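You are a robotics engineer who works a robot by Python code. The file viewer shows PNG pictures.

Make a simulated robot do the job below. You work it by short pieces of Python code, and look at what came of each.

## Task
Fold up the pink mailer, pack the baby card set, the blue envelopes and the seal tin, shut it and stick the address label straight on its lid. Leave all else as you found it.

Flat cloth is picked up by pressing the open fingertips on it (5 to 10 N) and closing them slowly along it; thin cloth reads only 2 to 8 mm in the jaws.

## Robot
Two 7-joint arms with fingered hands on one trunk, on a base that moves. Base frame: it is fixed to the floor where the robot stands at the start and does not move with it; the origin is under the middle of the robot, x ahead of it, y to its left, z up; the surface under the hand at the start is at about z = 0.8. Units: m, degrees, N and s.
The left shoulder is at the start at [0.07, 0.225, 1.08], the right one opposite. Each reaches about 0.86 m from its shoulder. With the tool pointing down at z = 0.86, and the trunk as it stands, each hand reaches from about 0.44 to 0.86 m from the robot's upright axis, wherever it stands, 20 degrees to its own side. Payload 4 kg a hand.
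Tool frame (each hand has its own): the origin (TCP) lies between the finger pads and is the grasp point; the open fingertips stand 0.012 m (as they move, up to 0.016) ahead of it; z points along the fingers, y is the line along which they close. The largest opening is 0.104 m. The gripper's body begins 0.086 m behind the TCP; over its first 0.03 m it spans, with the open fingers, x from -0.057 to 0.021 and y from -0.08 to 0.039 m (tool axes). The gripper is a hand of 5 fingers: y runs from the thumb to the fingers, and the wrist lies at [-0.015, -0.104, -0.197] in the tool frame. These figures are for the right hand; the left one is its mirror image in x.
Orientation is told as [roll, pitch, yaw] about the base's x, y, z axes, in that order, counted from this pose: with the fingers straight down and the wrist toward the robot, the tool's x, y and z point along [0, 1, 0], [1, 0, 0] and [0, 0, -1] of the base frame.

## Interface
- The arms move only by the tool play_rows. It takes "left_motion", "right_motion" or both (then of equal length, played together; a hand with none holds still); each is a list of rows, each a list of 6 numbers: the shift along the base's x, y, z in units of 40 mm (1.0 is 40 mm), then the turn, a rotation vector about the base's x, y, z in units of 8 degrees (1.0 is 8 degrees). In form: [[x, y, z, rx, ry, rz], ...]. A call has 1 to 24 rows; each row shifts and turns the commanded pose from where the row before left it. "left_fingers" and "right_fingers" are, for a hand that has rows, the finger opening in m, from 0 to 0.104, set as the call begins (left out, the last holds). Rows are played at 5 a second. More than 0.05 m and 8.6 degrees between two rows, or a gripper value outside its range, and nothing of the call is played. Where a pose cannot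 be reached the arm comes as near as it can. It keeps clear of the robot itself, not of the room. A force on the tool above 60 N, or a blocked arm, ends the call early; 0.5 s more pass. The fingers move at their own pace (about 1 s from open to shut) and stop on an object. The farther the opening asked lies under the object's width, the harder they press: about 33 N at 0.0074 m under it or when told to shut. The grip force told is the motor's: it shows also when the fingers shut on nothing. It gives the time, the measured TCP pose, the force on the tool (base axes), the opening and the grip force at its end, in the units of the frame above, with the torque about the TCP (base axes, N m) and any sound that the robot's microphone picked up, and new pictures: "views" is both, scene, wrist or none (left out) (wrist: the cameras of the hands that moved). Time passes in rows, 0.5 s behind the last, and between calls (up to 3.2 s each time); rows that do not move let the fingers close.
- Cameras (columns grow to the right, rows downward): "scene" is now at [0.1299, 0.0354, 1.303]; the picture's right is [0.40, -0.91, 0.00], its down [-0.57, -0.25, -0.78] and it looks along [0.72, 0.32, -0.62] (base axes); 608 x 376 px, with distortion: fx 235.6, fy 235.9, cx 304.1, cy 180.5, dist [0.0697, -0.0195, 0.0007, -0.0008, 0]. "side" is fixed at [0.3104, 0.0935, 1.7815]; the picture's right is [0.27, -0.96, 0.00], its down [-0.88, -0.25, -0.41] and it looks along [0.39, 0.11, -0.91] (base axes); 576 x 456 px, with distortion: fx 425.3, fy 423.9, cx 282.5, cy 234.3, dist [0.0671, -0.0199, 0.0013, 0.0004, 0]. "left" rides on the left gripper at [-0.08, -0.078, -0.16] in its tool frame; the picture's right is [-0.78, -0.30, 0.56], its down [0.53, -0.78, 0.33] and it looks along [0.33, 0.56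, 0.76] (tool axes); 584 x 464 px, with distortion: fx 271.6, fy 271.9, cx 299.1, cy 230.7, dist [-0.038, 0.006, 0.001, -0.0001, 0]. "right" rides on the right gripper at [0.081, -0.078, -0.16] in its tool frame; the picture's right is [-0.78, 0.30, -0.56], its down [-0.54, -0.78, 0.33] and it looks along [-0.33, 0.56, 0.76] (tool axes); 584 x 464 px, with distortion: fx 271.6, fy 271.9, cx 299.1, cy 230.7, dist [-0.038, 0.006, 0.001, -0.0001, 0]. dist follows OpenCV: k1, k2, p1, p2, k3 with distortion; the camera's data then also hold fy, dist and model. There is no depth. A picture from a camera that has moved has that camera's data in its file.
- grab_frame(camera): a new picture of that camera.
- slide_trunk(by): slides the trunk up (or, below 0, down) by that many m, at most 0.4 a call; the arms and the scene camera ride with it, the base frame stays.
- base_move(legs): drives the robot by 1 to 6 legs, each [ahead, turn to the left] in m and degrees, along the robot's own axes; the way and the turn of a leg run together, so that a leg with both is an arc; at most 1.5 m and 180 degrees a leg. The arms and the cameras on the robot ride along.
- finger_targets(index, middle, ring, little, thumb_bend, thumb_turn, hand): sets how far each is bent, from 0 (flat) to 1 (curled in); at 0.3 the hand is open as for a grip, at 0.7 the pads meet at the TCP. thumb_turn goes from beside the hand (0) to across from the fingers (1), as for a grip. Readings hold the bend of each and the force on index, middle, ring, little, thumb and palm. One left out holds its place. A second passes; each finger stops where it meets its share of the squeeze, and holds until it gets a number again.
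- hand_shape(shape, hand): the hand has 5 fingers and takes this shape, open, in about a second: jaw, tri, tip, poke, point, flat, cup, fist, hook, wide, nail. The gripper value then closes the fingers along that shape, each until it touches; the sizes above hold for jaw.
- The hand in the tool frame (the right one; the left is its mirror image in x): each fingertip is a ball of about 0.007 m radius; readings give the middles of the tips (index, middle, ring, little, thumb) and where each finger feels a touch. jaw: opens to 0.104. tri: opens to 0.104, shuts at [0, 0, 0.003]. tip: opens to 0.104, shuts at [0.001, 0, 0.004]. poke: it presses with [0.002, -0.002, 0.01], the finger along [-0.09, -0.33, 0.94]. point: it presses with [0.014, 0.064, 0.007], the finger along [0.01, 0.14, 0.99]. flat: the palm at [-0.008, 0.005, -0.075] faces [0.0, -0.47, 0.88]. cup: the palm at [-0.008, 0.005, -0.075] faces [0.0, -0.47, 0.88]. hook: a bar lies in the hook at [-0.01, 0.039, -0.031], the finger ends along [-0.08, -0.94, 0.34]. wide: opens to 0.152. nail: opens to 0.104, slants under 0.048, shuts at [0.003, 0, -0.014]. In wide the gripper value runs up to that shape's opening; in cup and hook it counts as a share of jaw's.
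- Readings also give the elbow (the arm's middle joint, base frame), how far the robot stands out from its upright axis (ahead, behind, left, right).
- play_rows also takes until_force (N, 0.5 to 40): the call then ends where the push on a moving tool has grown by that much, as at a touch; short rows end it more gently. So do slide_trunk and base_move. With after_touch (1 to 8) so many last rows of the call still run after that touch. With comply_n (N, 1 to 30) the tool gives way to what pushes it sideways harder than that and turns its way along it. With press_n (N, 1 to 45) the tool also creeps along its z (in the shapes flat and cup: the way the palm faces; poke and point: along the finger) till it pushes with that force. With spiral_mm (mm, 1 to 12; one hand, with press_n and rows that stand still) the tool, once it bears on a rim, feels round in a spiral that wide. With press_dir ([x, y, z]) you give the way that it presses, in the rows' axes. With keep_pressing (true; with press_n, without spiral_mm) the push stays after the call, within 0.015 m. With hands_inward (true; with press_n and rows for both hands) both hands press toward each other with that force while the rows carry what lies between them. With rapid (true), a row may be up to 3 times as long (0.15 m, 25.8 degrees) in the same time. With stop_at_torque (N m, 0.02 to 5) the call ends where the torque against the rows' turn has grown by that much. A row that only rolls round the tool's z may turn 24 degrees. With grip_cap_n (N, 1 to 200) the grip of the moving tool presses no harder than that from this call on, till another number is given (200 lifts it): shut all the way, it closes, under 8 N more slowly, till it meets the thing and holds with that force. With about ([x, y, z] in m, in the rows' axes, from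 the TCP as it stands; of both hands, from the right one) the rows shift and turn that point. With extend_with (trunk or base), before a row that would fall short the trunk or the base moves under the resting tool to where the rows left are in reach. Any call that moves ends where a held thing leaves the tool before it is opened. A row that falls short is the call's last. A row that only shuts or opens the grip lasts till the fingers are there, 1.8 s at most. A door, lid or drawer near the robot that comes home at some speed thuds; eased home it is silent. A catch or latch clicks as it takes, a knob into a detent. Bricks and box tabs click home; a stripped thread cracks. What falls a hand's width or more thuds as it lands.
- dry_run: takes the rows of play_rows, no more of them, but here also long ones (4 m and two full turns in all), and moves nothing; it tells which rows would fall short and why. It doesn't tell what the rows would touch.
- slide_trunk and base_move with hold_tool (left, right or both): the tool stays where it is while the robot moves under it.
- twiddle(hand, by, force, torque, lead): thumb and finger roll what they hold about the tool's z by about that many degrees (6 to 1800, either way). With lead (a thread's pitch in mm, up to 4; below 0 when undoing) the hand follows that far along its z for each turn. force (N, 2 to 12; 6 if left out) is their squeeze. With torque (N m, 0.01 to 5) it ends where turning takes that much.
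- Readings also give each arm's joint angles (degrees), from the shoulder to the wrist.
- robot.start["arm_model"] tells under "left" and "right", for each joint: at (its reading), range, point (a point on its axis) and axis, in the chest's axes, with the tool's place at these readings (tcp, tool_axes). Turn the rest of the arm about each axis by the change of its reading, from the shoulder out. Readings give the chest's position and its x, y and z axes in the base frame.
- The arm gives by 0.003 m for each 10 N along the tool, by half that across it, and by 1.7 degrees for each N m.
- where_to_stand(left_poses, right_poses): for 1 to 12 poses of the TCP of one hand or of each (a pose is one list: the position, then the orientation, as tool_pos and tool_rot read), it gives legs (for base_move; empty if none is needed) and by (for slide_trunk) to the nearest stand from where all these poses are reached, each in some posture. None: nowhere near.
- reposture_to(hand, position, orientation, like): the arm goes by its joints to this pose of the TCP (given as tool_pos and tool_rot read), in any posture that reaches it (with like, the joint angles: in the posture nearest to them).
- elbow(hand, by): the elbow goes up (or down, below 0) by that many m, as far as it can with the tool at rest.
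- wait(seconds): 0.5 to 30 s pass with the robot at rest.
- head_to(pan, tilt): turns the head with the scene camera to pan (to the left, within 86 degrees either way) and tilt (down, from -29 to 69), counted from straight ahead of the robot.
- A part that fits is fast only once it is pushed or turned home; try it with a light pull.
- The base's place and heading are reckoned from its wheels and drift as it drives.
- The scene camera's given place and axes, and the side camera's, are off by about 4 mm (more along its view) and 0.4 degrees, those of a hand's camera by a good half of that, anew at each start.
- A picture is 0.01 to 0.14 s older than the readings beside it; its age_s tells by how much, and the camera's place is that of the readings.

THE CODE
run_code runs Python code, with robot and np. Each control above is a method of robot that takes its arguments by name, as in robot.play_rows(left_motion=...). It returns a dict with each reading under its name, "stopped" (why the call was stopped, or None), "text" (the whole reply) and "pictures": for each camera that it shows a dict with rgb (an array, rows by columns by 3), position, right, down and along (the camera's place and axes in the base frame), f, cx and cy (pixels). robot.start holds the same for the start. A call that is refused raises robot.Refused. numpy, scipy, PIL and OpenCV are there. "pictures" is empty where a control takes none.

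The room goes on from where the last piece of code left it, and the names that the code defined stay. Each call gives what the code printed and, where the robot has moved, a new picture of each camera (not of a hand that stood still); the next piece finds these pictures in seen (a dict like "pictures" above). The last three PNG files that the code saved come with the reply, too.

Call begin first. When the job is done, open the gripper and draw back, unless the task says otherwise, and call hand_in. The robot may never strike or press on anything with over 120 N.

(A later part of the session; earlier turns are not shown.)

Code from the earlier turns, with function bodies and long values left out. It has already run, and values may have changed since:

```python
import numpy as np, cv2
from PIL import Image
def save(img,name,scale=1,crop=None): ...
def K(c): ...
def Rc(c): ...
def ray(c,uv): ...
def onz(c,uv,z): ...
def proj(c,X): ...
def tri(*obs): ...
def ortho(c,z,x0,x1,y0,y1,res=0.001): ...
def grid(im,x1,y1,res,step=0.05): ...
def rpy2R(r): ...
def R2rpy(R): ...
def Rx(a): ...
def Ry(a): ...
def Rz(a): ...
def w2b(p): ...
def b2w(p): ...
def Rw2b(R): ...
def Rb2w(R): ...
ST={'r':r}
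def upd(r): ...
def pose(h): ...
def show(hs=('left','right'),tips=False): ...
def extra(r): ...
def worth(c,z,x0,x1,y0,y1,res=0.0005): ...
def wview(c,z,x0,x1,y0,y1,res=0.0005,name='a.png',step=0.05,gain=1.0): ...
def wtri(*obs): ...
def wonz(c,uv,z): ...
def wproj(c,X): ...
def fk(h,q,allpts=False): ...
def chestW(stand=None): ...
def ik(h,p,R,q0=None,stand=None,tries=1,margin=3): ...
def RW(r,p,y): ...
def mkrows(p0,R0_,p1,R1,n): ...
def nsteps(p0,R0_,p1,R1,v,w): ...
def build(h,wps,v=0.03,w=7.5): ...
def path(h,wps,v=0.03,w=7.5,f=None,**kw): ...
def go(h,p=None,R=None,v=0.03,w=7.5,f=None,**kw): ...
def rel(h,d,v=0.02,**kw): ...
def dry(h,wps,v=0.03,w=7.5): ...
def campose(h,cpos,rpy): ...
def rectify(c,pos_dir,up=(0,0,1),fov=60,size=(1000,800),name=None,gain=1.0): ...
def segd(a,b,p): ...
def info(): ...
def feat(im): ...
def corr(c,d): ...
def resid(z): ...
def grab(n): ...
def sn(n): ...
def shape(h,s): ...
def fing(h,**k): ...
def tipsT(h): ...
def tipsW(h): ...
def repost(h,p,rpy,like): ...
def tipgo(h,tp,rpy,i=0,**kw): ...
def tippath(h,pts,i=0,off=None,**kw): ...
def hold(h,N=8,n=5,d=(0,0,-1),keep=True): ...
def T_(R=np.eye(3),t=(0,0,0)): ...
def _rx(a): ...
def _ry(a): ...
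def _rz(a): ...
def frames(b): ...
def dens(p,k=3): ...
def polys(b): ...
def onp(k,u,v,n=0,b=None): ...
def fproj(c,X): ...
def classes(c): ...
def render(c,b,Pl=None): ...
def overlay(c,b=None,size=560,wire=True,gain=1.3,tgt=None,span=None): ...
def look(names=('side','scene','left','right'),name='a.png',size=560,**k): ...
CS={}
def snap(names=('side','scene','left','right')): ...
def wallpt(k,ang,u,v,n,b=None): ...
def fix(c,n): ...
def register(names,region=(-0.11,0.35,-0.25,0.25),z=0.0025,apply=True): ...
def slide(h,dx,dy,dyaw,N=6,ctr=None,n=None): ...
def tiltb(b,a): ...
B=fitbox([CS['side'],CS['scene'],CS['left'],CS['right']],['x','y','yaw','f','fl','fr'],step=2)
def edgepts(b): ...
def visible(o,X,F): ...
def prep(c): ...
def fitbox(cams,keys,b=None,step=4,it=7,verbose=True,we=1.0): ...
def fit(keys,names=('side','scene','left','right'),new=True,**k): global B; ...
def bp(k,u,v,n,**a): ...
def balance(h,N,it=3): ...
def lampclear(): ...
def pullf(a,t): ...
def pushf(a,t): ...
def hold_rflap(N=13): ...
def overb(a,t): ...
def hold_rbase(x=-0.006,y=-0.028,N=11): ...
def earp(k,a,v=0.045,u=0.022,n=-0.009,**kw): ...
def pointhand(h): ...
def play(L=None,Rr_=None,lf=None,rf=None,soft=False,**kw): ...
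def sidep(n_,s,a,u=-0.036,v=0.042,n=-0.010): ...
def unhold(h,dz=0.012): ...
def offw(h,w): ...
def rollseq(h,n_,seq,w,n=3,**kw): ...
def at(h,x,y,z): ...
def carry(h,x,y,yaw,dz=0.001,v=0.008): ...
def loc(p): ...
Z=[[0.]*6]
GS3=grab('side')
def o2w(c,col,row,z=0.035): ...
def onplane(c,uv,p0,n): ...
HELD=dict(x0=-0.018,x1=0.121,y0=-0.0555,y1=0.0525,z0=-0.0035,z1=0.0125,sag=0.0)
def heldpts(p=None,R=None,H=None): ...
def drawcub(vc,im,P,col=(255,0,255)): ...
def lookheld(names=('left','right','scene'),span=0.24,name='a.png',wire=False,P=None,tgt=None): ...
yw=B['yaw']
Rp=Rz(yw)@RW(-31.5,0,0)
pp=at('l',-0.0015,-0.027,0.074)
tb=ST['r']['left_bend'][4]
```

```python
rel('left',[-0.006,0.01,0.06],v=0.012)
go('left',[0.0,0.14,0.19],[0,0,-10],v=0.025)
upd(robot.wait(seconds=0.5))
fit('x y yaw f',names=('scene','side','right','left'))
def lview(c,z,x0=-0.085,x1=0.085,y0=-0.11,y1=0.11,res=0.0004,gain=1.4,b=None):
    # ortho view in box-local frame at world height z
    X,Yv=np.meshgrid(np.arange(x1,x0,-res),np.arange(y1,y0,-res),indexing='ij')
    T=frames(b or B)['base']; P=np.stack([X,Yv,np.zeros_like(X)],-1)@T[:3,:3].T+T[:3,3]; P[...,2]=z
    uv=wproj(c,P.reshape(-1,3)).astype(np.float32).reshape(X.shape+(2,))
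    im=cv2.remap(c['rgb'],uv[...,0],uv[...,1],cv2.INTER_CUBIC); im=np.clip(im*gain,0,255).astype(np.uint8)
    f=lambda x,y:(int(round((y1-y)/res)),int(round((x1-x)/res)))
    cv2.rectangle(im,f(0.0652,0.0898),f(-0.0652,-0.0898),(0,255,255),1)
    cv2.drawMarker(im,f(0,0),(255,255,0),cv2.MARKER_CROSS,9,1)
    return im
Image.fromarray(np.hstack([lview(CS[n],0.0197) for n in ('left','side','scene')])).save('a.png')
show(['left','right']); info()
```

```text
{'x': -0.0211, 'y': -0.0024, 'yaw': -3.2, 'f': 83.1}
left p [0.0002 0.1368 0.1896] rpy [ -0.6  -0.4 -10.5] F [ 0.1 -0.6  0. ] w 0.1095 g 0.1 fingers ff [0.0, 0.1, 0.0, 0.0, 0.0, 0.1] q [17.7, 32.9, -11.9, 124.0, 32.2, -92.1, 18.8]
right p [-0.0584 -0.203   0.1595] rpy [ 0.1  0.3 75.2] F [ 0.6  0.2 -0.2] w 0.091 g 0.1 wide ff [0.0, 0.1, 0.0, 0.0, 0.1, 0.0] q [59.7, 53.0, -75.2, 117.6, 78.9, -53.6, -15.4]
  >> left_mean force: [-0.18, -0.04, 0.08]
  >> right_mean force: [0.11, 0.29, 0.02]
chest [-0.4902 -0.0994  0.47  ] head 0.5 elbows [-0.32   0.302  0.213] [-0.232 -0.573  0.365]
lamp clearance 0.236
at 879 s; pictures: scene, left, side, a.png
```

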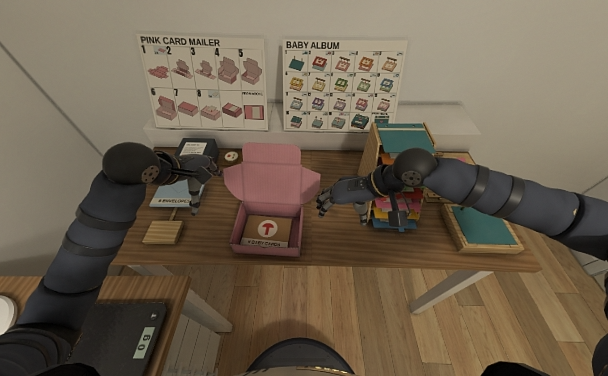

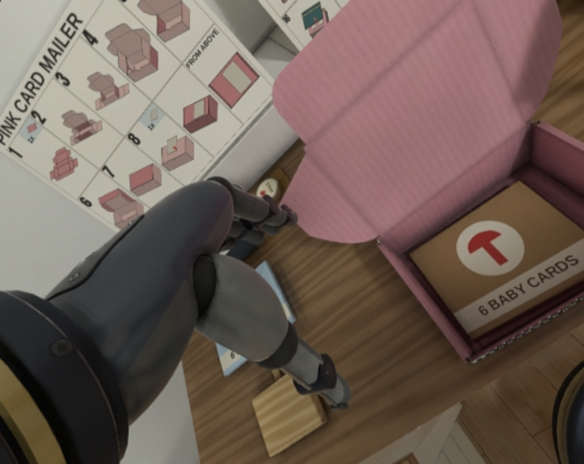

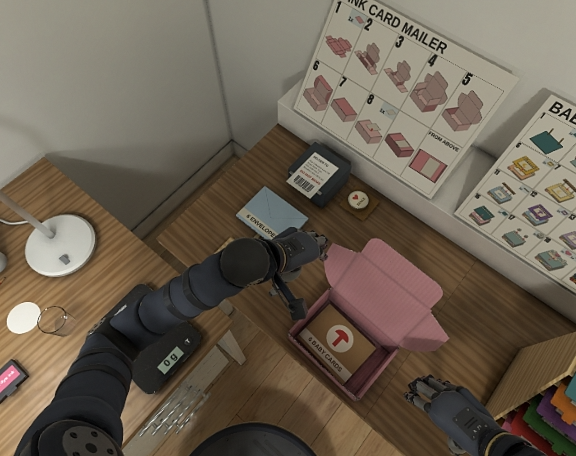

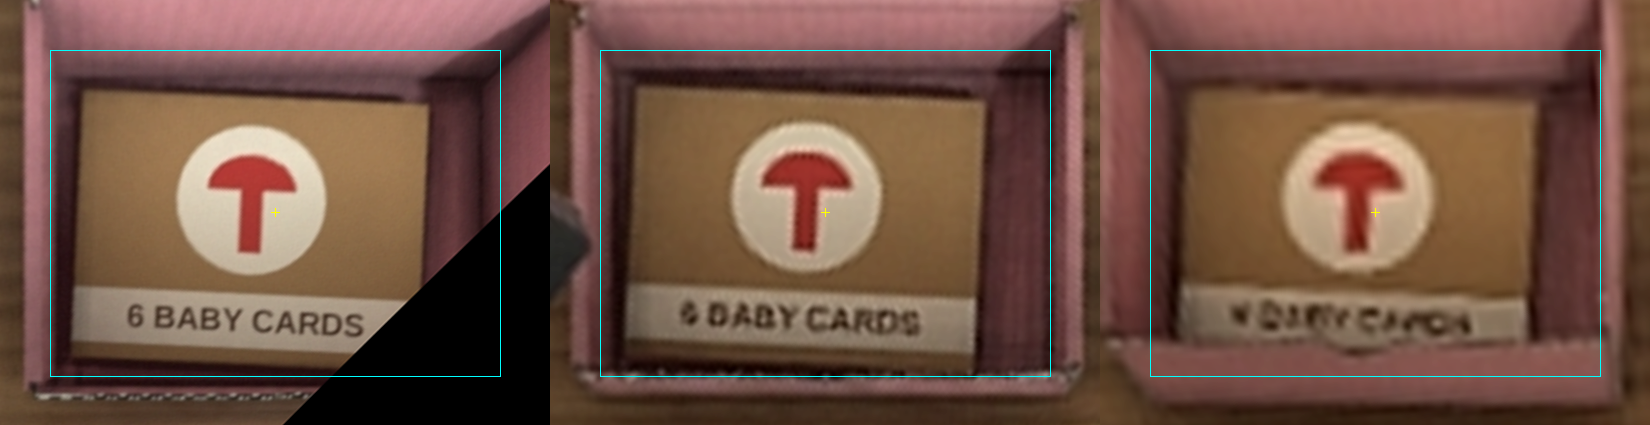

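```python
shape('left','wide')
print(ik('left',[0.17,0.36,0.19],RW(0,0,-10)))
go('left',[0.08,0.30,0.2],[0,0,-10],f=0.06)
go('left',[0.17,0.37,0.19],[0,0,-10])
upd(robot.wait(seconds=0.6)); print(lampclear())
H1=grab('left')
go('left',[0.12,0.26,0.12],[0,0,0],f=0.124,v=0.02)
upd(robot.wait(seconds=0.8))
H2=grab('left'); HS=grab('side'); HC=grab('scene')
save(H1['rgb'],'a.png',scale=2); save(H2['rgb'],'b.png',scale=2)
Image.fromarray(np.hstack([wview(c,0.08,0.15,0.40,0.12,0.40,res=0.0005,name='c.png',gain=1.3) for c in (H1,H2,GS3)])).save('c.png')
```

```text
(np.float64(0.0), array([ 46.,  37.,  -7.,  63.,  45., -75., -21.]), array([-0.219,  0.322,  0.298]))
0.259
at 886 s; pictures: scene, left, side, a.png, b.png, c.png
```

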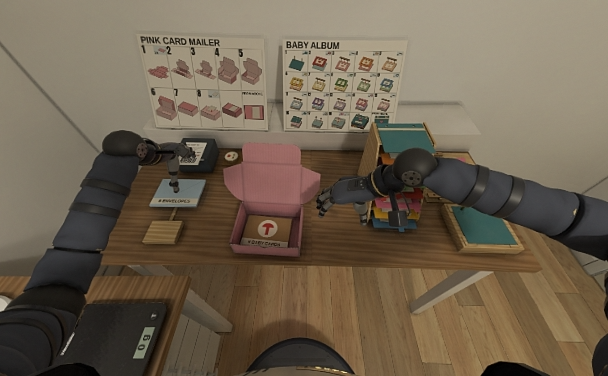

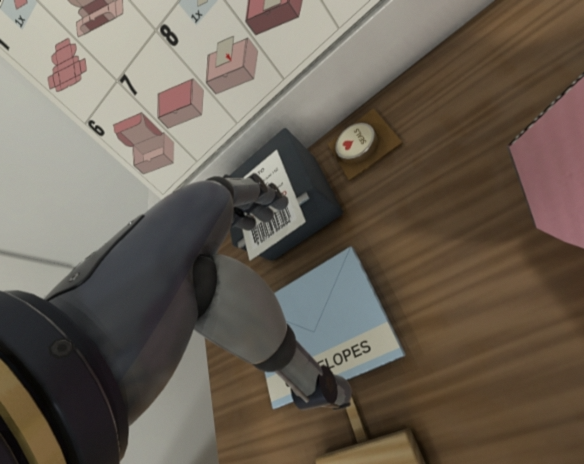

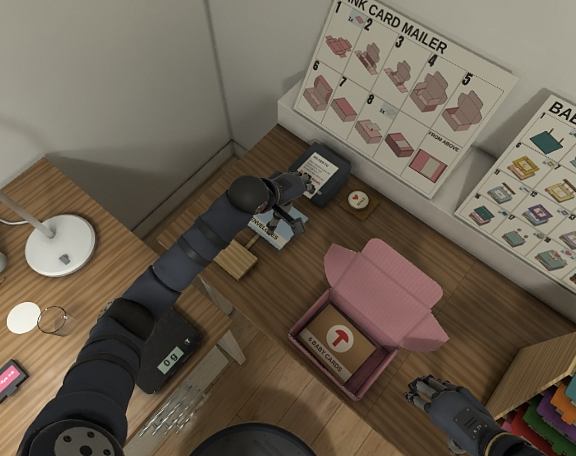

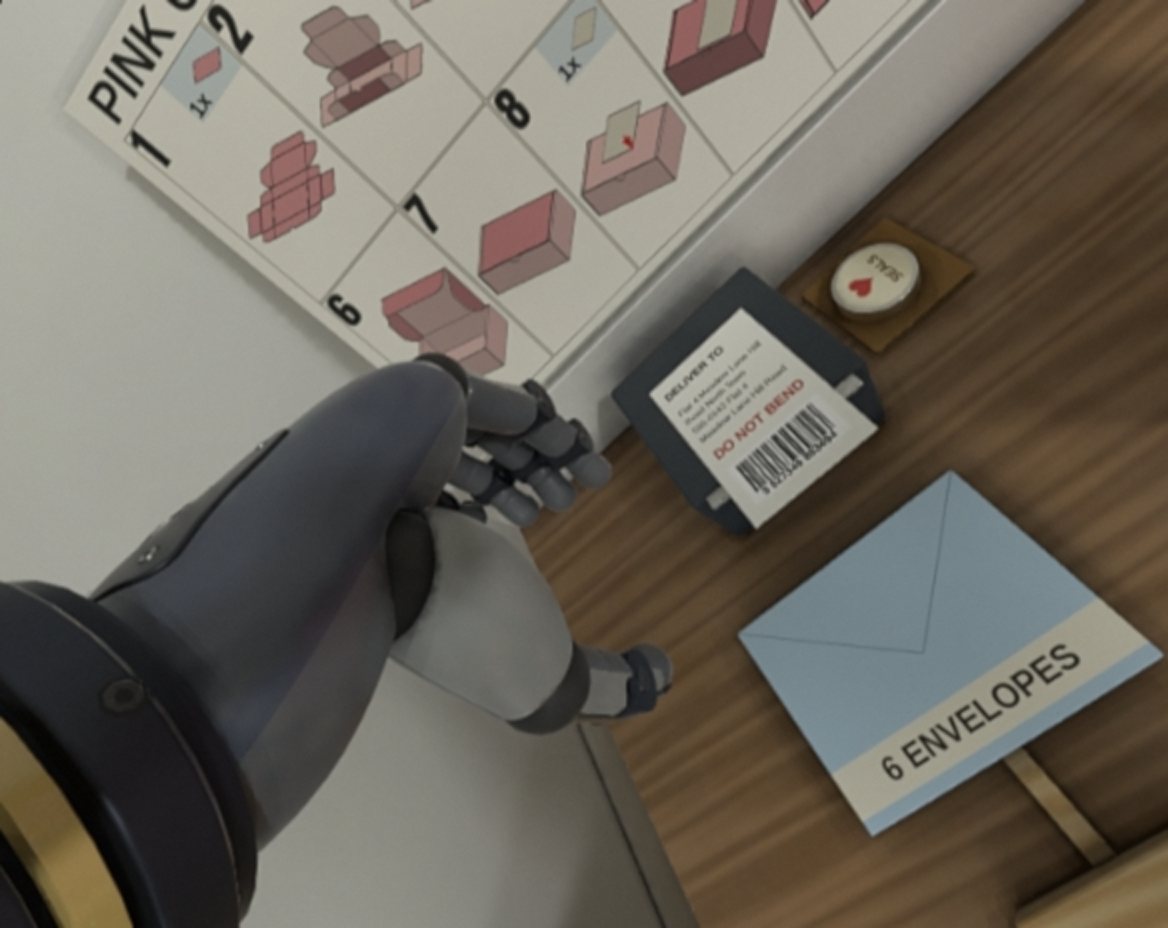

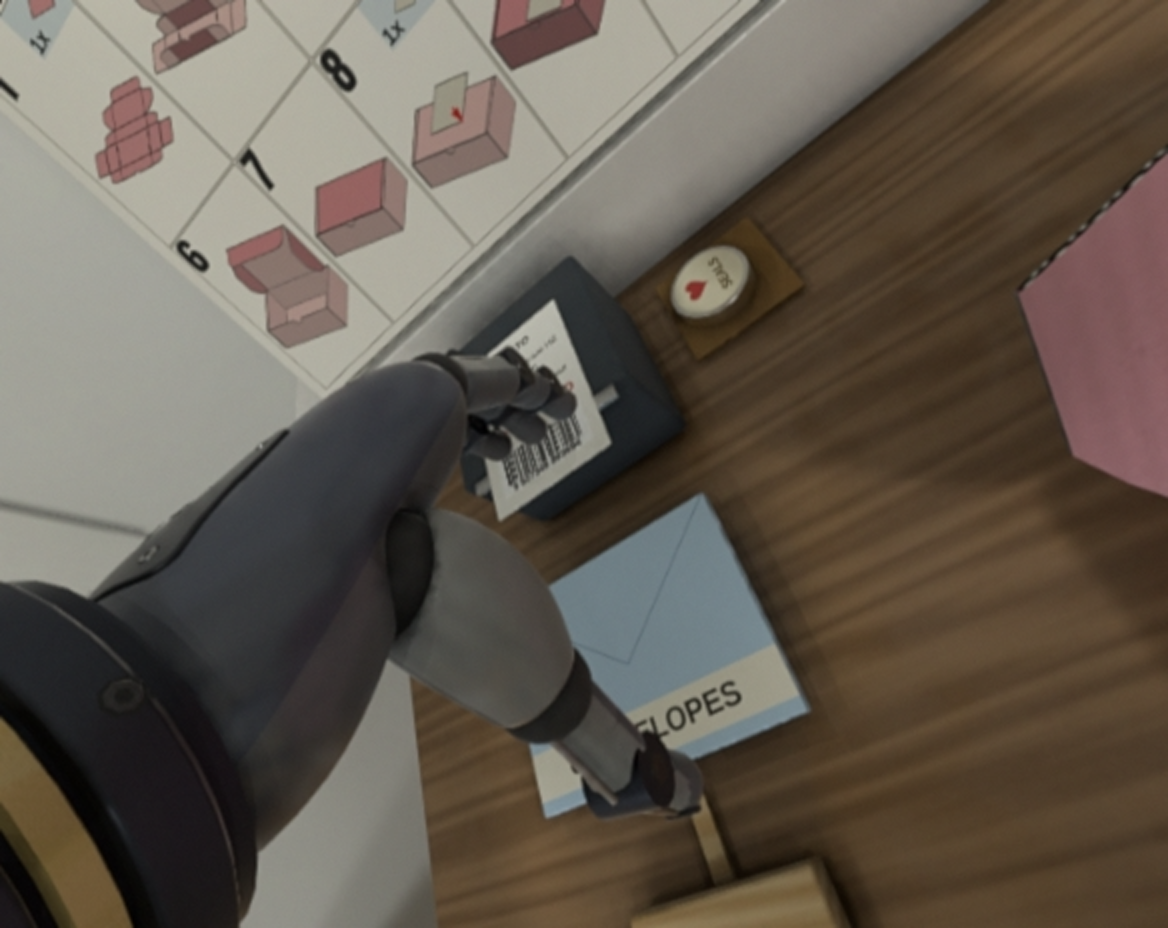

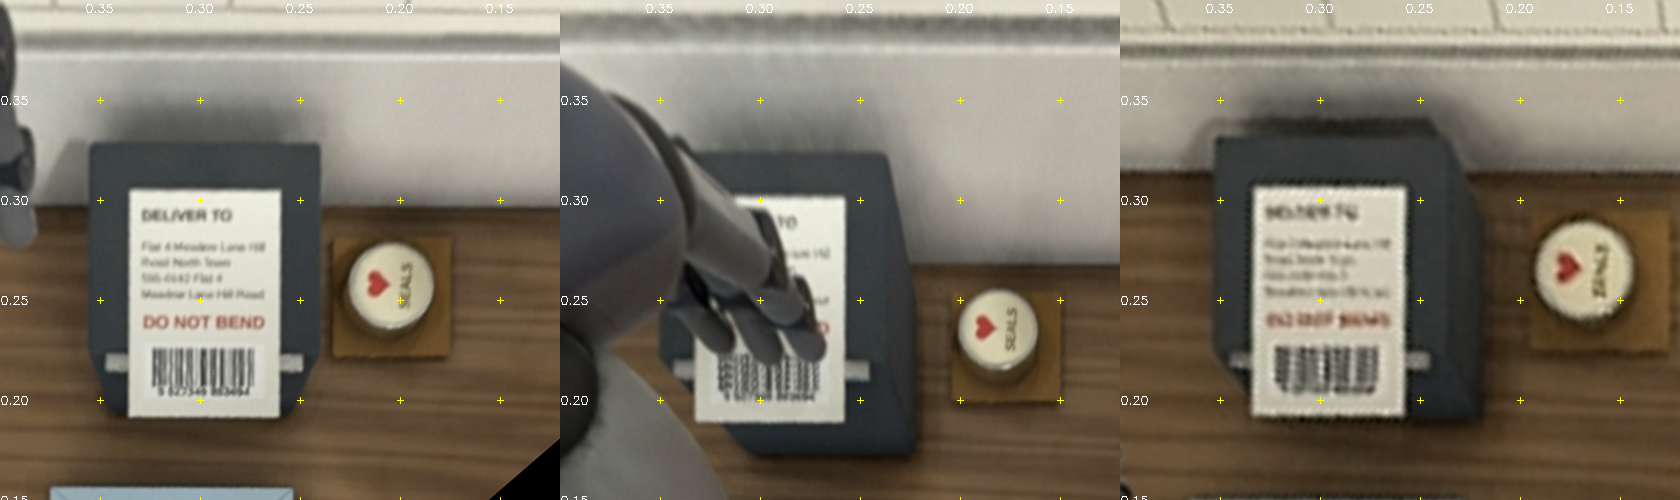

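```python
def o3(c,col,row,z=0.08): return (c,wproj(c,np.array([[0.40-row*0.0005,0.40-col*0.0005,z]]))[0])
def t3(a,b,c):
    obs=[o3(cc,*uv) for cc,uv in zip((H1,H2,GS3),(a,b,c)) if uv is not None]
    X,e=wtri(*obs); return X.round(4),e
print('label near-right',t3((281,417),(845-560,423),(1406-1120,416)))
print('label near-left',t3((128,417),(696-560,422),(1252-1120,415)))
print('label far-right',t3((281,190),(844-560,197),(1407-1120,186)))
print('label far-left',t3((129,189),None,(1253-1120,186)))
print('disp far-right top',t3((320,143),(887-560,154),(1444-1120,136)))
print('bar right',t3((303,363),(870-560,371),(1430-1120,360)))
print('disp near-right bottom',t3((282,417),(915-560,454),(1482-1120,421)))
print('tin top',t3((391,286),(997-560,329),(1584-1120,269)))
print('coaster near-right',t3((451,357),(1061-560,403),(1668-1120,350)))
print('env back-right',wtri((H1,np.array([950/2,471/2])),(H2,np.array([703/2,494/2]))))
print('env front-right',wtri((H1,np.array([1161/2,654/2])),(H2,np.array([809/2,707/2]))))
print('env front-left',wtri((H1,np.array([872/2,834/2])),(H2,np.array([546/2,816/2]))))
Image.fromarray(np.hstack([wview(c,0.027,0.03,0.22,0.21,0.41,res=0.0004,name='c.png',gain=1.3) for c in (H1,H2,GS3)])).save('c.png')
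```

```text
label near-right (array([0.1936, 0.2589, 0.0747]), [0.0004, 0.0012, 0.0009])
label near-left (array([0.1945, 0.3367, 0.0735]), [0.0004, 0.0007, 0.001])
label far-right (array([0.3099, 0.259 , 0.0742]), [0.0005, 0.0014, 0.001])
label far-left (array([0.3112, 0.3362, 0.0731]), [0.0001, 0.0001])
disp far-right top (array([0.3358, 0.239 , 0.0723]), [0.0009, 0.0009, 0.0013])
bar right (array([0.2229, 0.2472, 0.0718]), [0.0006, 0.0011, 0.0011])
disp near-right bottom (array([ 0.2306,  0.2418, -0.0091]), [0.0026, 0.0021, 0.0005])
tin top (array([0.2995, 0.1806, 0.0162]), [0.0008, 0.001, 0.0009])
coaster near-right (array([0.262 , 0.1368, 0.0031]), [0.0006, 0.0014, 0.0016])
env back-right (array([0.1707, 0.2433, 0.0223]), [0.0004, 0.0004])
env front-right (array([0.0604, 0.2432, 0.0215]), [0.0002, 0.0002])
env front-left (array([0.0608, 0.3891, 0.0241]), [0.0, 0.0])
at 886 s; pictures: c.png
```

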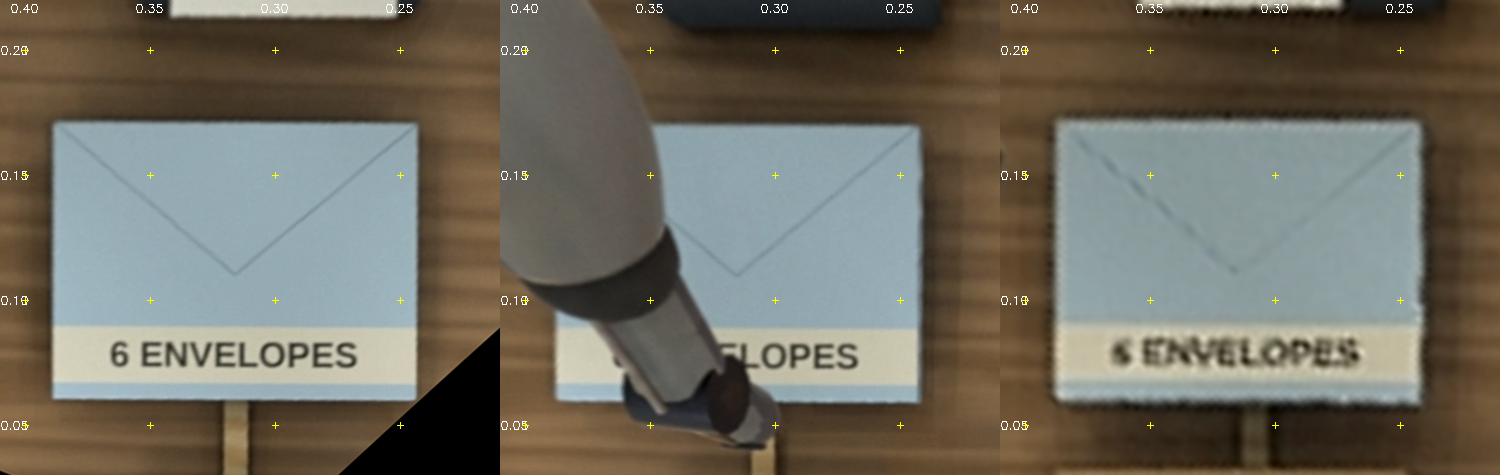

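```python
go('right',[-0.10,-0.26,0.17],[0,0,70],v=0.025)
go('left',[0.1155,0.30,0.135],[0,0,0],v=0.02)
go('left',[0.1155,0.367,0.12],[0,0,0],v=0.02)
go('left',[0.1150,0.367,0.048],[0,0,0],v=0.012,f=0.127)
upd(robot.wait(seconds=0.5))
show(['left'],tips=True)
snap()
wview(CS['left'],0.027,0.03,0.22,0.24,0.43,res=0.0004,name='a.png',gain=1.3)
rectify(CS['right'],[0.13,0.34,0.05],fov=22,size=(700,500),name='b.png',gain=1.4);
```

```text
left p [0.1129 0.3649 0.0475] rpy [-0.2  0.1 -0.5] F [ 0.7  0.1 -0.2] w 0.1273 g 0.0 wide ff [0.0, 0.0, 0.0, 0.1, 0.0, 0.0] q [24.4, 36.2, -4.6, 69.2, 41.7, -58.5, -11.1]
   tips [[0.1828, 0.3573, 0.0515], [0.1841, 0.3755, 0.0502], [0.1844, 0.3921, 0.0543], [0.179, 0.4059, 0.073], [0.0419, 0.3654, 0.0527]]
  >> left_mean force: [-0.02, 0.18, 0.25]
  >> right_mean force: [0.16, -0.04, -0.39]
at 892 s; pictures: scene, right, left, side, a.png, b.png
```

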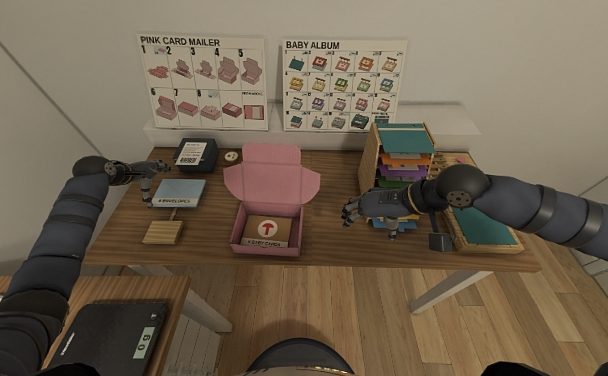

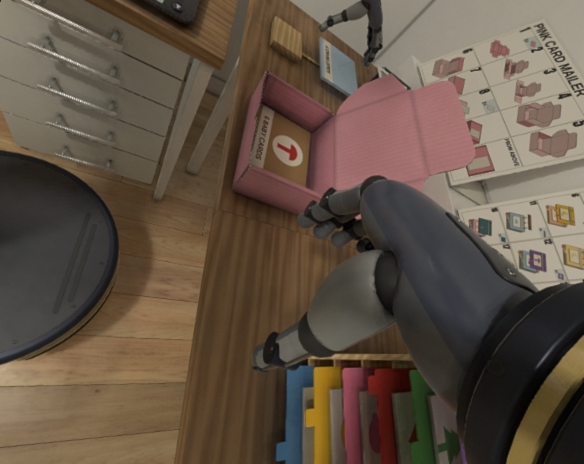

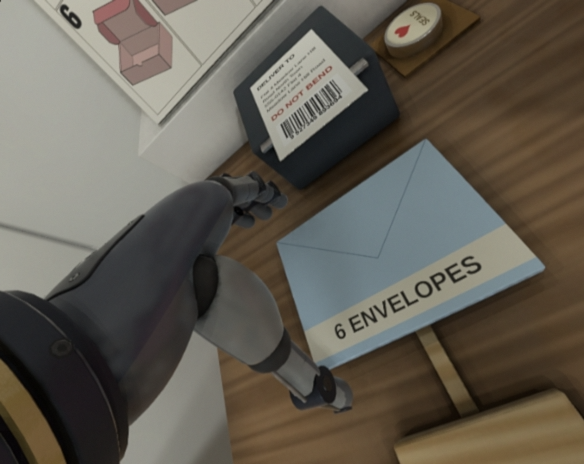

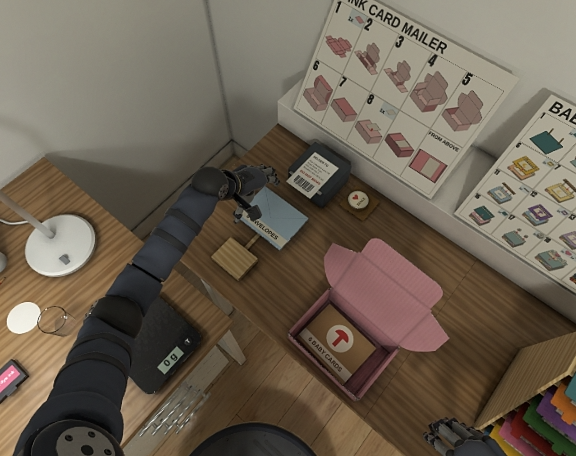

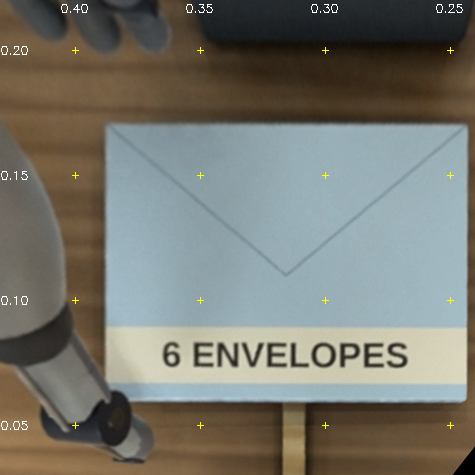

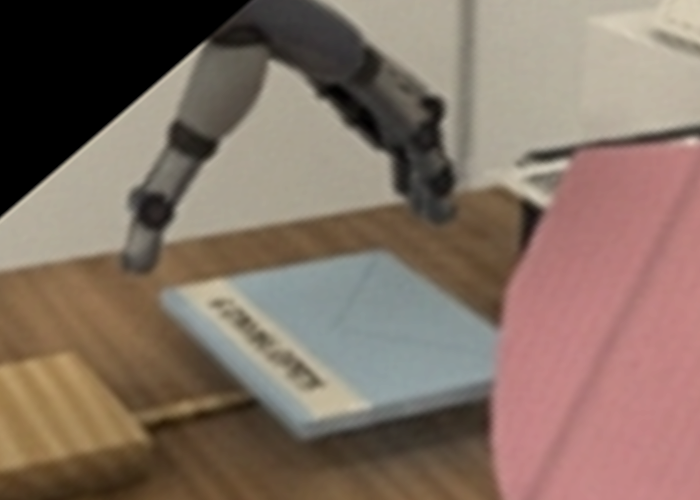

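```python
go('left',[0.1155,0.3695,0.034],[0,0,0],v=0.004)
go('left',[0.1155,0.3695,0.0235],[0,0,0],v=0.003,until_force=2.5); show(['left'],tips=True)
r=play(L=Z*7,lf=0.099,grip_cap_n=7,soft=True); show(['left'])
r=play(L=Z*4,lf=0.099,grip_cap_n=13,soft=True); show(['left'],tips=True); print(tipsT('left').round(4))
r=rel('left',[-0.002,0,0.012],v=0.003,soft=True)
upd(robot.wait(seconds=1.0))
show(['left'],tips=True); print(tipsT('left').round(4))
HELD=dict(x0=-0.1265,x1=0.0185,y0=-0.056,y1=0.0545,z0=-0.003,z1=0.007,sag=0.0)
snap(); lookheld(names=('left','right','scene'))
```

```text
left p [0.1155 0.3692 0.0243] rpy [ 0.2  0.2 -0.4] F [0.  0.  0.5] w 0.1273 g 0.1 wide ff [0.1, 0.0, 0.0, 0.0, 0.0, 0.0] q [25.0, 35.1, -5.2, 64.4, 42.0, -54.8, -13.9]
   tips [[0.1855, 0.3617, 0.0281], [0.1867, 0.3799, 0.027], [0.187, 0.3964, 0.0311], [0.1816, 0.4101, 0.05], [0.0445, 0.3695, 0.0296]]
  >> left joints allow a turn about the tool's z of: [50.0, -110.0]
left p [0.1162 0.3708 0.0257] rpy [ 0.2  0.1 -0.4] F [-0.8 -0.7  2.7] w 0.1047 g 5.5 wide ff [5.8, 1.3, 0.0, 0.0, 6.5, 0.0] q [24.9, 35.2, -5.1, 64.5, 42.1, -54.9, -13.9]
  >> left_mean force: [-0.21, -0.16, 1.96]
  >> left_touch: [[-0.0066, 0.0549, -0.0004], [0.0113, 0.0547, 0.0028], -, -, [-0.0013, -0.0559, 0.0]]
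  >> right_mean force: [0.03, 0.13, 0.13]
  >> left joints allow a turn about the tool's z of: [50.0, -110.0]
left p [0.1154 0.3713 0.0257] rpy [ 0.2  0.3 -0.4] F [-0.6 -0.5  2.5] w 0.1063 g 12.3 wide ff [5.2, 4.1, 0.1, 0.0, 9.8, 0.0] q [25.1, 35.2, -5.2, 64.4, 41.9, -55.0, -13.9]
   tips [[0.1775, 0.3655, 0.0237], [0.1764, 0.3824, 0.0217], [0.171, 0.3978, 0.0249], [0.1684, 0.4144, 0.0425], [0.0557, 0.3715, 0.0247]]
  >> left_mean force: [-0.6, 0.1, 2.05]
  >> left_touch: [[-0.0057, 0.0561, -0.0016], [0.0108, 0.0556, 0.0029], -, -, [-0.0002, -0.0546, 0.0004]]
  >> right_mean force: [-0.06, -0.08, -0.21]
  >> left joints allow a turn about the tool's z of: [50.0, -110.0]
[[-0.0054  0.0621  0.0017]
 [ 0.0115  0.0609  0.0037]
 [ 0.0269  0.0554  0.0006]
 [ 0.0435  0.0526 -0.0169]
 [-0.0001 -0.0597  0.0013]]
left p [0.1146 0.3703 0.0364] rpy [ 0.3  0.2 -0.4] F [0.2 0.6 1. ] w 0.1046 g 12.7 wide ff [6.1, 4.9, 0.0, 0.0, 10.8, 0.0] q [24.6, 35.9, -4.8, 66.8, 41.9, -56.6, -12.7]
   tips [[0.1752, 0.3638, 0.0338], [0.1755, 0.3815, 0.0325], [0.1701, 0.3969, 0.0357], [0.1675, 0.4134, 0.0533], [0.0544, 0.3703, 0.0352]]
  >> left_mean force: [-0.06, 0.03, -0.09]
  >> left_touch: [[-0.0055, 0.0561, -0.0014], [0.0112, 0.0556, 0.003], -, -, [-0.0002, -0.0539, 0.0008]]
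  >> right_mean force: [0.02, 0.02, 0.03]
[[-0.0062  0.0607  0.0024]
 [ 0.0115  0.0609  0.0037]
 [ 0.0269  0.0554  0.0006]
 [ 0.0435  0.0526 -0.0169]
 [-0.0004 -0.0602  0.0014]]
at 900 s; pictures: scene, left, side, a.png
```

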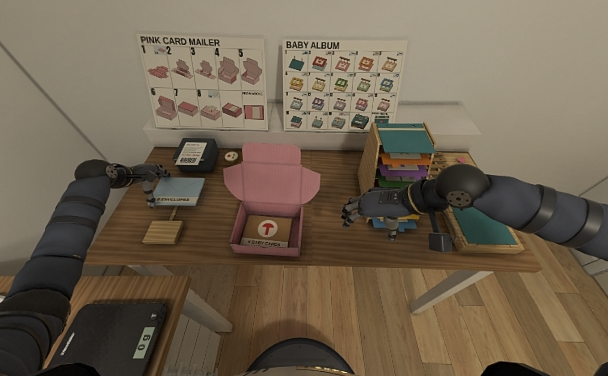

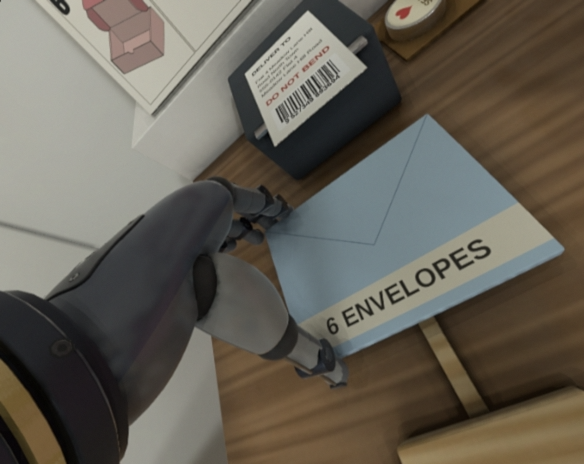

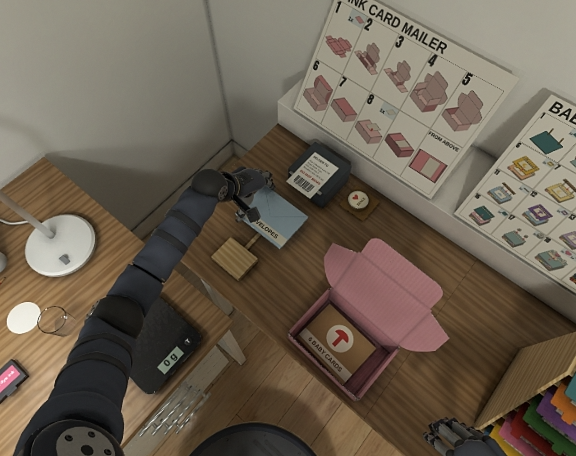

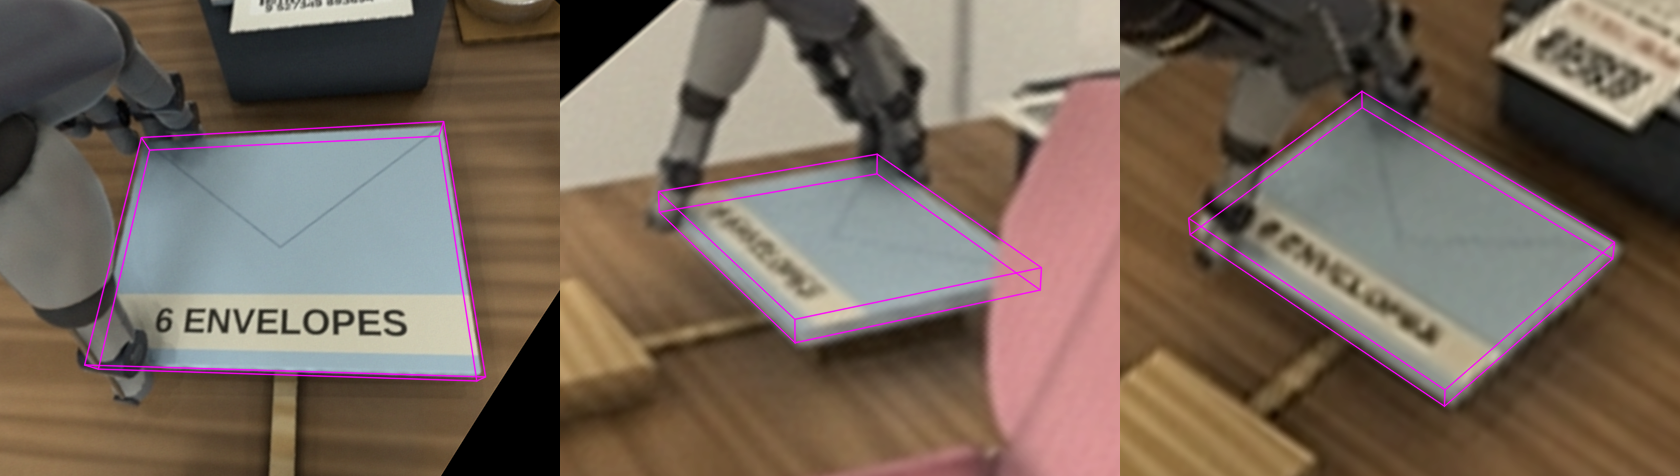

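```python
HELD.update(z0=-0.001,z1=0.009)
B['f']=86
yw=B['yaw']
Rp=Rz(yw)@RW(28,0,0)
pp=at('l',0.001,0.038,0.085)
print(ik('left',pp,Rp), np.array([loc(q) for q in heldpts(pp,Rp)]).round(4))
path('left',[([0.09,0.37,0.05],[0,0,0]),([0.0,0.33,0.10],[0,0,-2])],v=0.015)
show(['left'])
path('left',[(at('l',0.001,0.20,0.15),Rz(yw)@RW(8,0,0)),(at('l',0.001,0.08,0.155),Rz(yw)@RW(20,0,0)),(at('l',0.001,0.038,0.145),Rp)],v=0.018,w=3)
upd(robot.wait(seconds=0.5)); show(['left'])
fit('x y yaw',names=('scene','side','right','left'))
print(np.array([loc(q) for q in heldpts()]).round(4))
lookheld(names=('left','right','scene','side'),wire=True,span=0.28)
```

```text
(np.float64(0.0), array([ 14.,  11., -42., 111., -25., -98.,  22.]), array([-0.328,  0.172,  0.157])) [[-0.055  -0.0742  0.0238]
 [-0.055   0.0539  0.0919]
 [ 0.0555  0.0539  0.0919]
 [ 0.0555 -0.0742  0.0238]
 [-0.055  -0.0695  0.015 ]
 [-0.055   0.0586  0.083 ]
 [ 0.0555  0.0586  0.083 ]
 [ 0.0555 -0.0695  0.015 ]]
left p [-0.0031  0.3289  0.1014] rpy [-0.3 -0.3 -2. ] F [-0.5 -0.4  0.3] w 0.1056 g 13.2 wide ff [5.8, 5.1, 0.1, 0.0, 10.8, 0.0] q [-1.7, 43.7, 8.2, 104.6, 44.1, -67.2, 2.1]
  >> left_touch: [[-0.0062, 0.0557, 0.0002], [0.0107, 0.0561, 0.0025], -, -, [-0.0005, -0.0537, 0.001]]
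  >> left joints allow a turn about the tool's z of: [180.0, -230.0]
left p [-0.0163  0.037   0.1426] rpy [28.   0.2 -3.4] F [ 0.7 -0.4 -0.2] w 0.1056 g 13.0 wide ff [5.4, 5.1, 0.0, 0.0, 10.2, 0.1] q [24.9, 14.9, -47.4, 117.3, -15.9, -109.7, 25.1]
  >> left_mean force: [0.09, 0.16, -0.23]
  >> left_touch: [[-0.006, 0.0549, -0.0002], [0.01, 0.0556, 0.0045], -, -, [-0.0009, -0.0536, 0.0013]]
  >> right_mean force: [-0.24, 0.42, 0.14]
{'x': -0.0221, 'y': -0.0034, 'yaw': -3.2}
[[-0.0529 -0.0714  0.0816]
 [-0.0524  0.0566  0.1497]
 [ 0.0581  0.0564  0.1493]
 [ 0.0576 -0.0716  0.0812]
 [-0.0529 -0.0667  0.0728]
 [-0.0524  0.0613  0.1408]
 [ 0.0581  0.0611  0.1404]
 [ 0.0576 -0.0669  0.0724]]
at 907 s; pictures: scene, left, side, a.png
```

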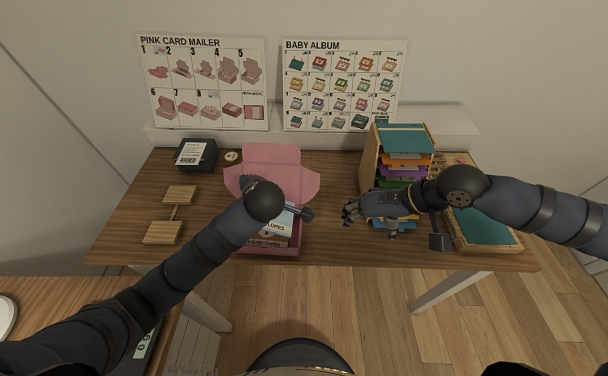

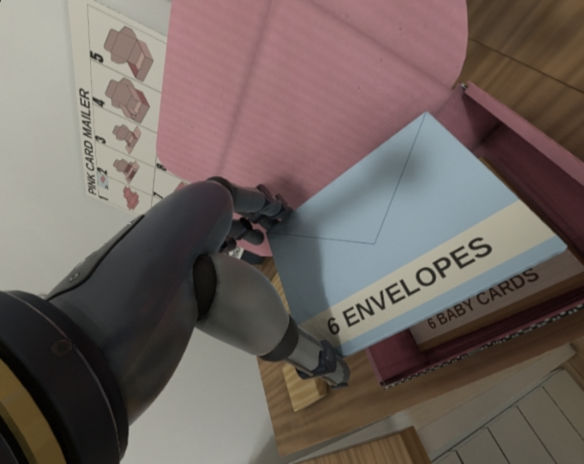

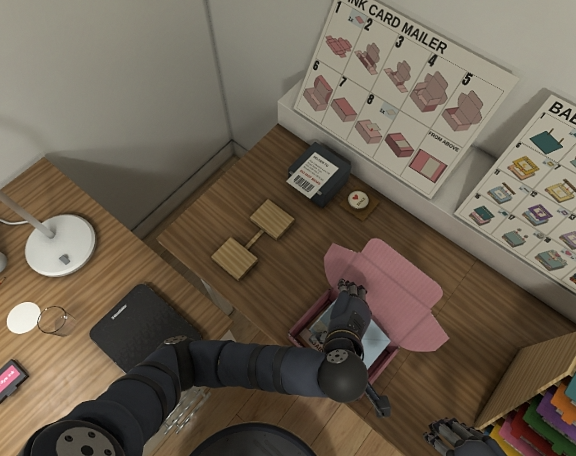

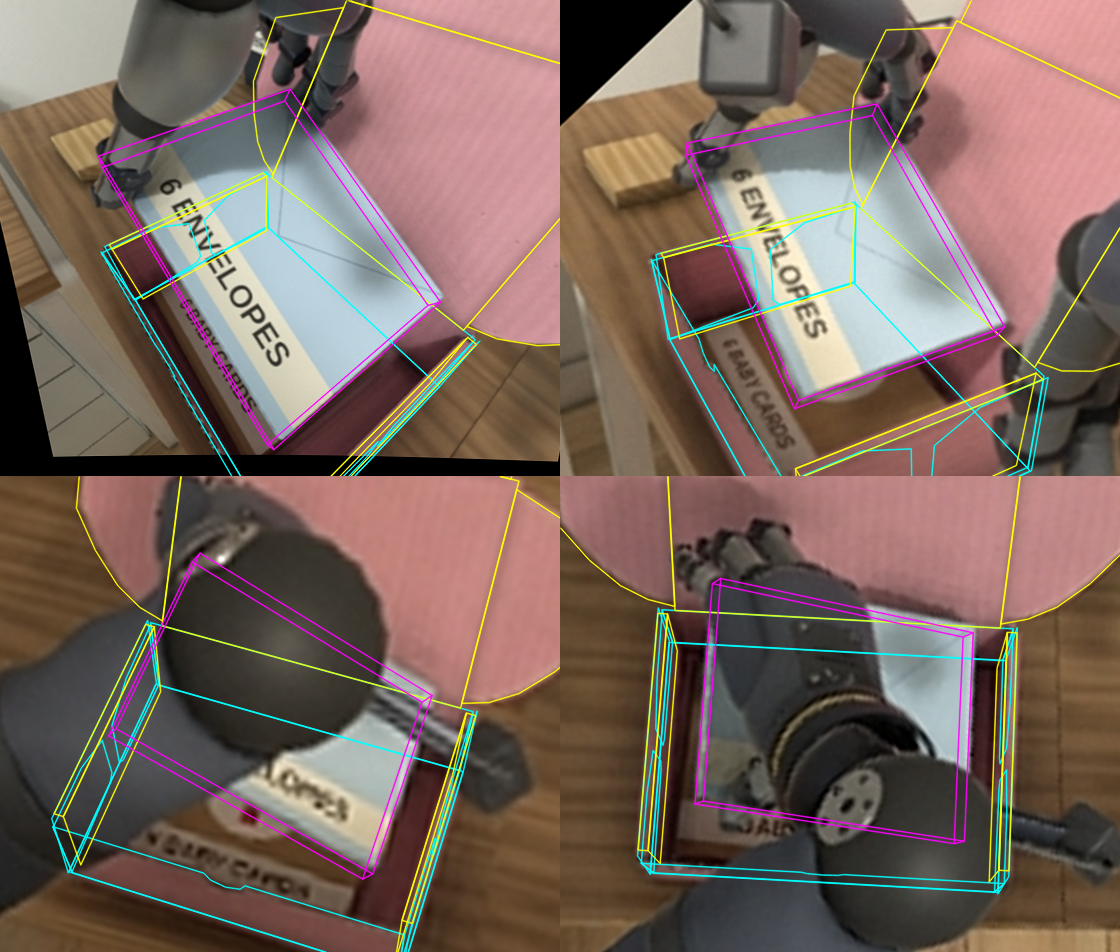

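```python
go('left',at('l',-0.001,0.036,0.13),Rp,v=0.004)
r=go('left',at('l',-0.001,0.036,0.10),Rp,v=0.005,until_force=2); show(['left'])
r=go('left',at('l',-0.001,0.036,0.083),Rp,v=0.003,until_force=2); show(['left'])
print(np.array([loc(q) for q in tipsW('left')]).round(4))
fit('x y yaw',names=('scene','side','right','left'))
print(np.array([loc(q) for q in heldpts()]).round(4))
lookheld(names=('left','right','scene','side'),wire=True,span=0.28)
```

```text
left p [-0.0209  0.0312  0.1002] rpy [28.  -0.3 -3.4] F [ 0.1 -0.5 -0.1] w 0.1055 g 13.0 wide ff [5.1, 5.1, 0.0, 0.1, 10.0, 0.1] q [21.0, 15.4, -49.6, 113.2, -18.8, -103.5, 29.1]
  >> left_touch: [[-0.0059, 0.0557, -0.0002], [0.0116, 0.0561, 0.0036], -, -, [-0.0005, -0.0543, 0.0015]]
  >> left joints allow a turn about the tool's z of: [240.0, -60.0]
left p [-0.0216  0.0332  0.0815] rpy [28.1  0.4 -3.3] F [-0.9 -0.7 -0.5] w 0.1055 g 13.7 wide ff [5.1, 5.1, 0.0, 0.0, 10.0, 0.0] q [19.8, 15.8, -49.8, 111.3, -18.9, -101.1, 30.2]
  >> left_touch: [[-0.0055, 0.0557, -0.0003], [0.0121, 0.056, 0.0042], -, -, [-0.0003, -0.0544, 0.0011]]
  >> left joints allow a turn about the tool's z of: [240.0, -60.0]
[[ 0.0599  0.0321  0.0735]
 [ 0.0584  0.0489  0.0811]
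 [ 0.054   0.0606  0.0906]
 [ 0.0513  0.067   0.1138]
 [-0.0625  0.0373  0.0784]]
{'x': -0.0225, 'y': -0.0031, 'yaw': -3.2}
[[-0.0577 -0.0757  0.0205]
 [-0.057   0.0522  0.0888]
 [ 0.0535  0.0521  0.088 ]
 [ 0.0528 -0.0758  0.0197]
 [-0.0577 -0.071   0.0117]
 [-0.057   0.057   0.08  ]
 [ 0.0535  0.0568  0.0792]
 [ 0.0528 -0.0711  0.0109]]
at 912 s; pictures: scene, left, side, a.png
```

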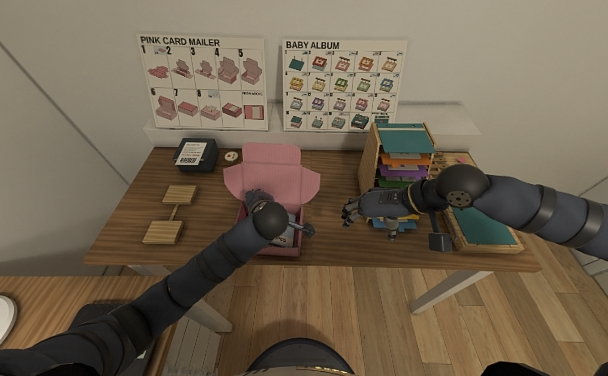

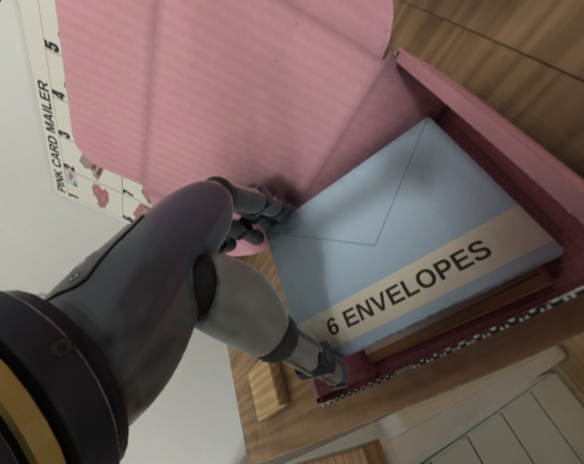

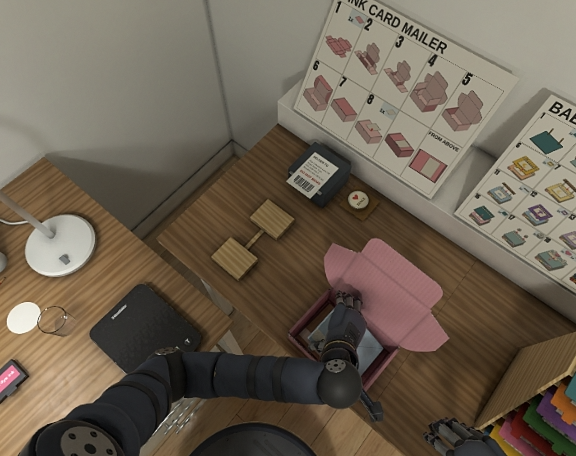

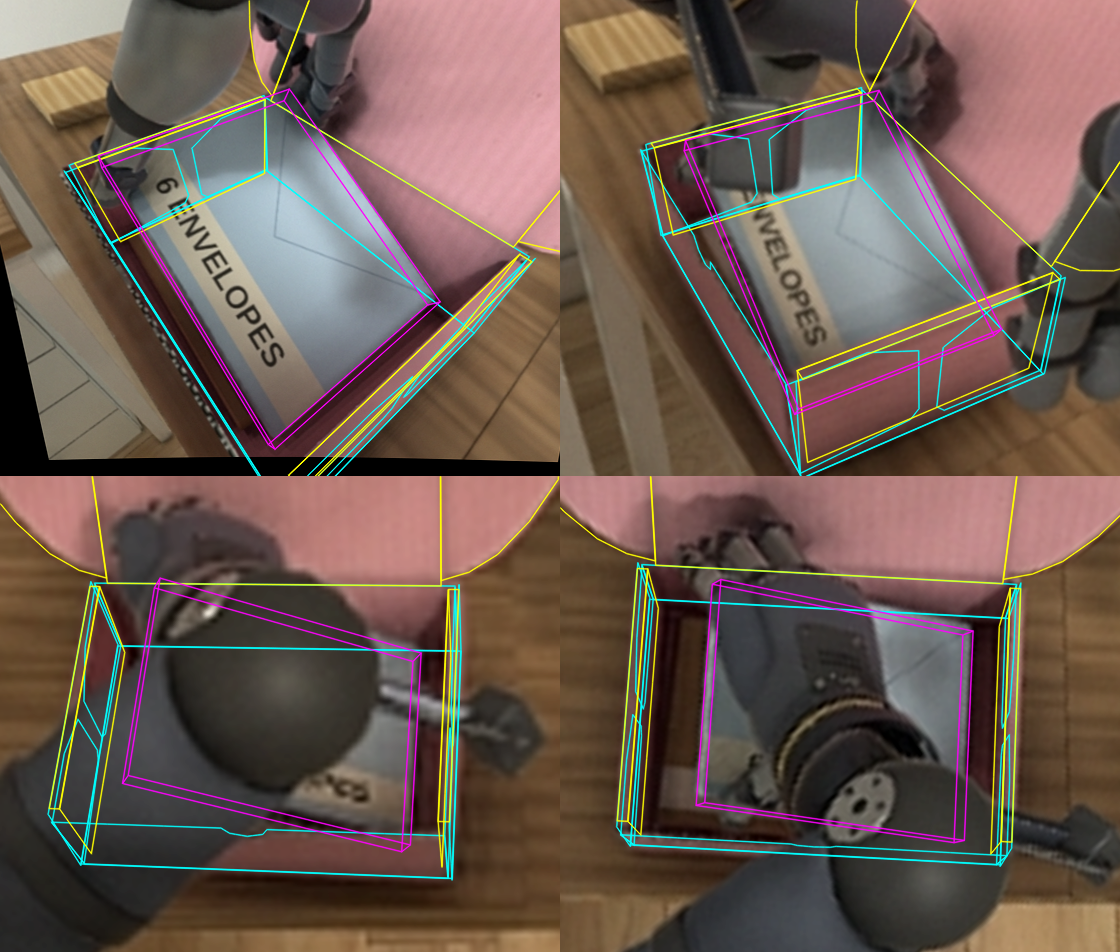

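```python
r=play(L=Z*5,lf=0.115,soft=True); show(['left'])
print([l for l in ST['r']['text'].split('\n') if 'heard' in l])
rel('left',[-0.006,0.01,0.05],v=0.012)
go('left',[0.0,0.12,0.19],[0,0,-10],v=0.025)
upd(robot.wait(seconds=0.5))
fit('x y yaw',names=('scene','side','right','left'))
Image.fromarray(np.hstack([lview(CS[n],0.030) for n in ('left','side','scene')])).save('a.png')
look(['left','right','scene'],span=0.26,tgt=at('l',0,0,0.04),wire=False,name='b.png')
```

```text
left p [-0.0215  0.0335  0.0815] rpy [28.1  0.3 -3.3] F [-0.7  0.6  0.1] w 0.1144 g 0.1 wide ff [0.1, 0.1, 0.0, 0.0, 0.0, 0.0] q [19.8, 15.8, -49.7, 111.3, -18.9, -101.0, 30.2]
  >> left_mean force: [-0.1, 0.04, -0.21]
  >> right_mean force: [0.05, -0.04, 0.1]
  >> left joints allow a turn about the tool's z of: [240.0, -60.0]
[]
{'x': -0.022, 'y': -0.003, 'yaw': -3.1}
at 917 s; pictures: scene, left, side, a.png, b.png
```

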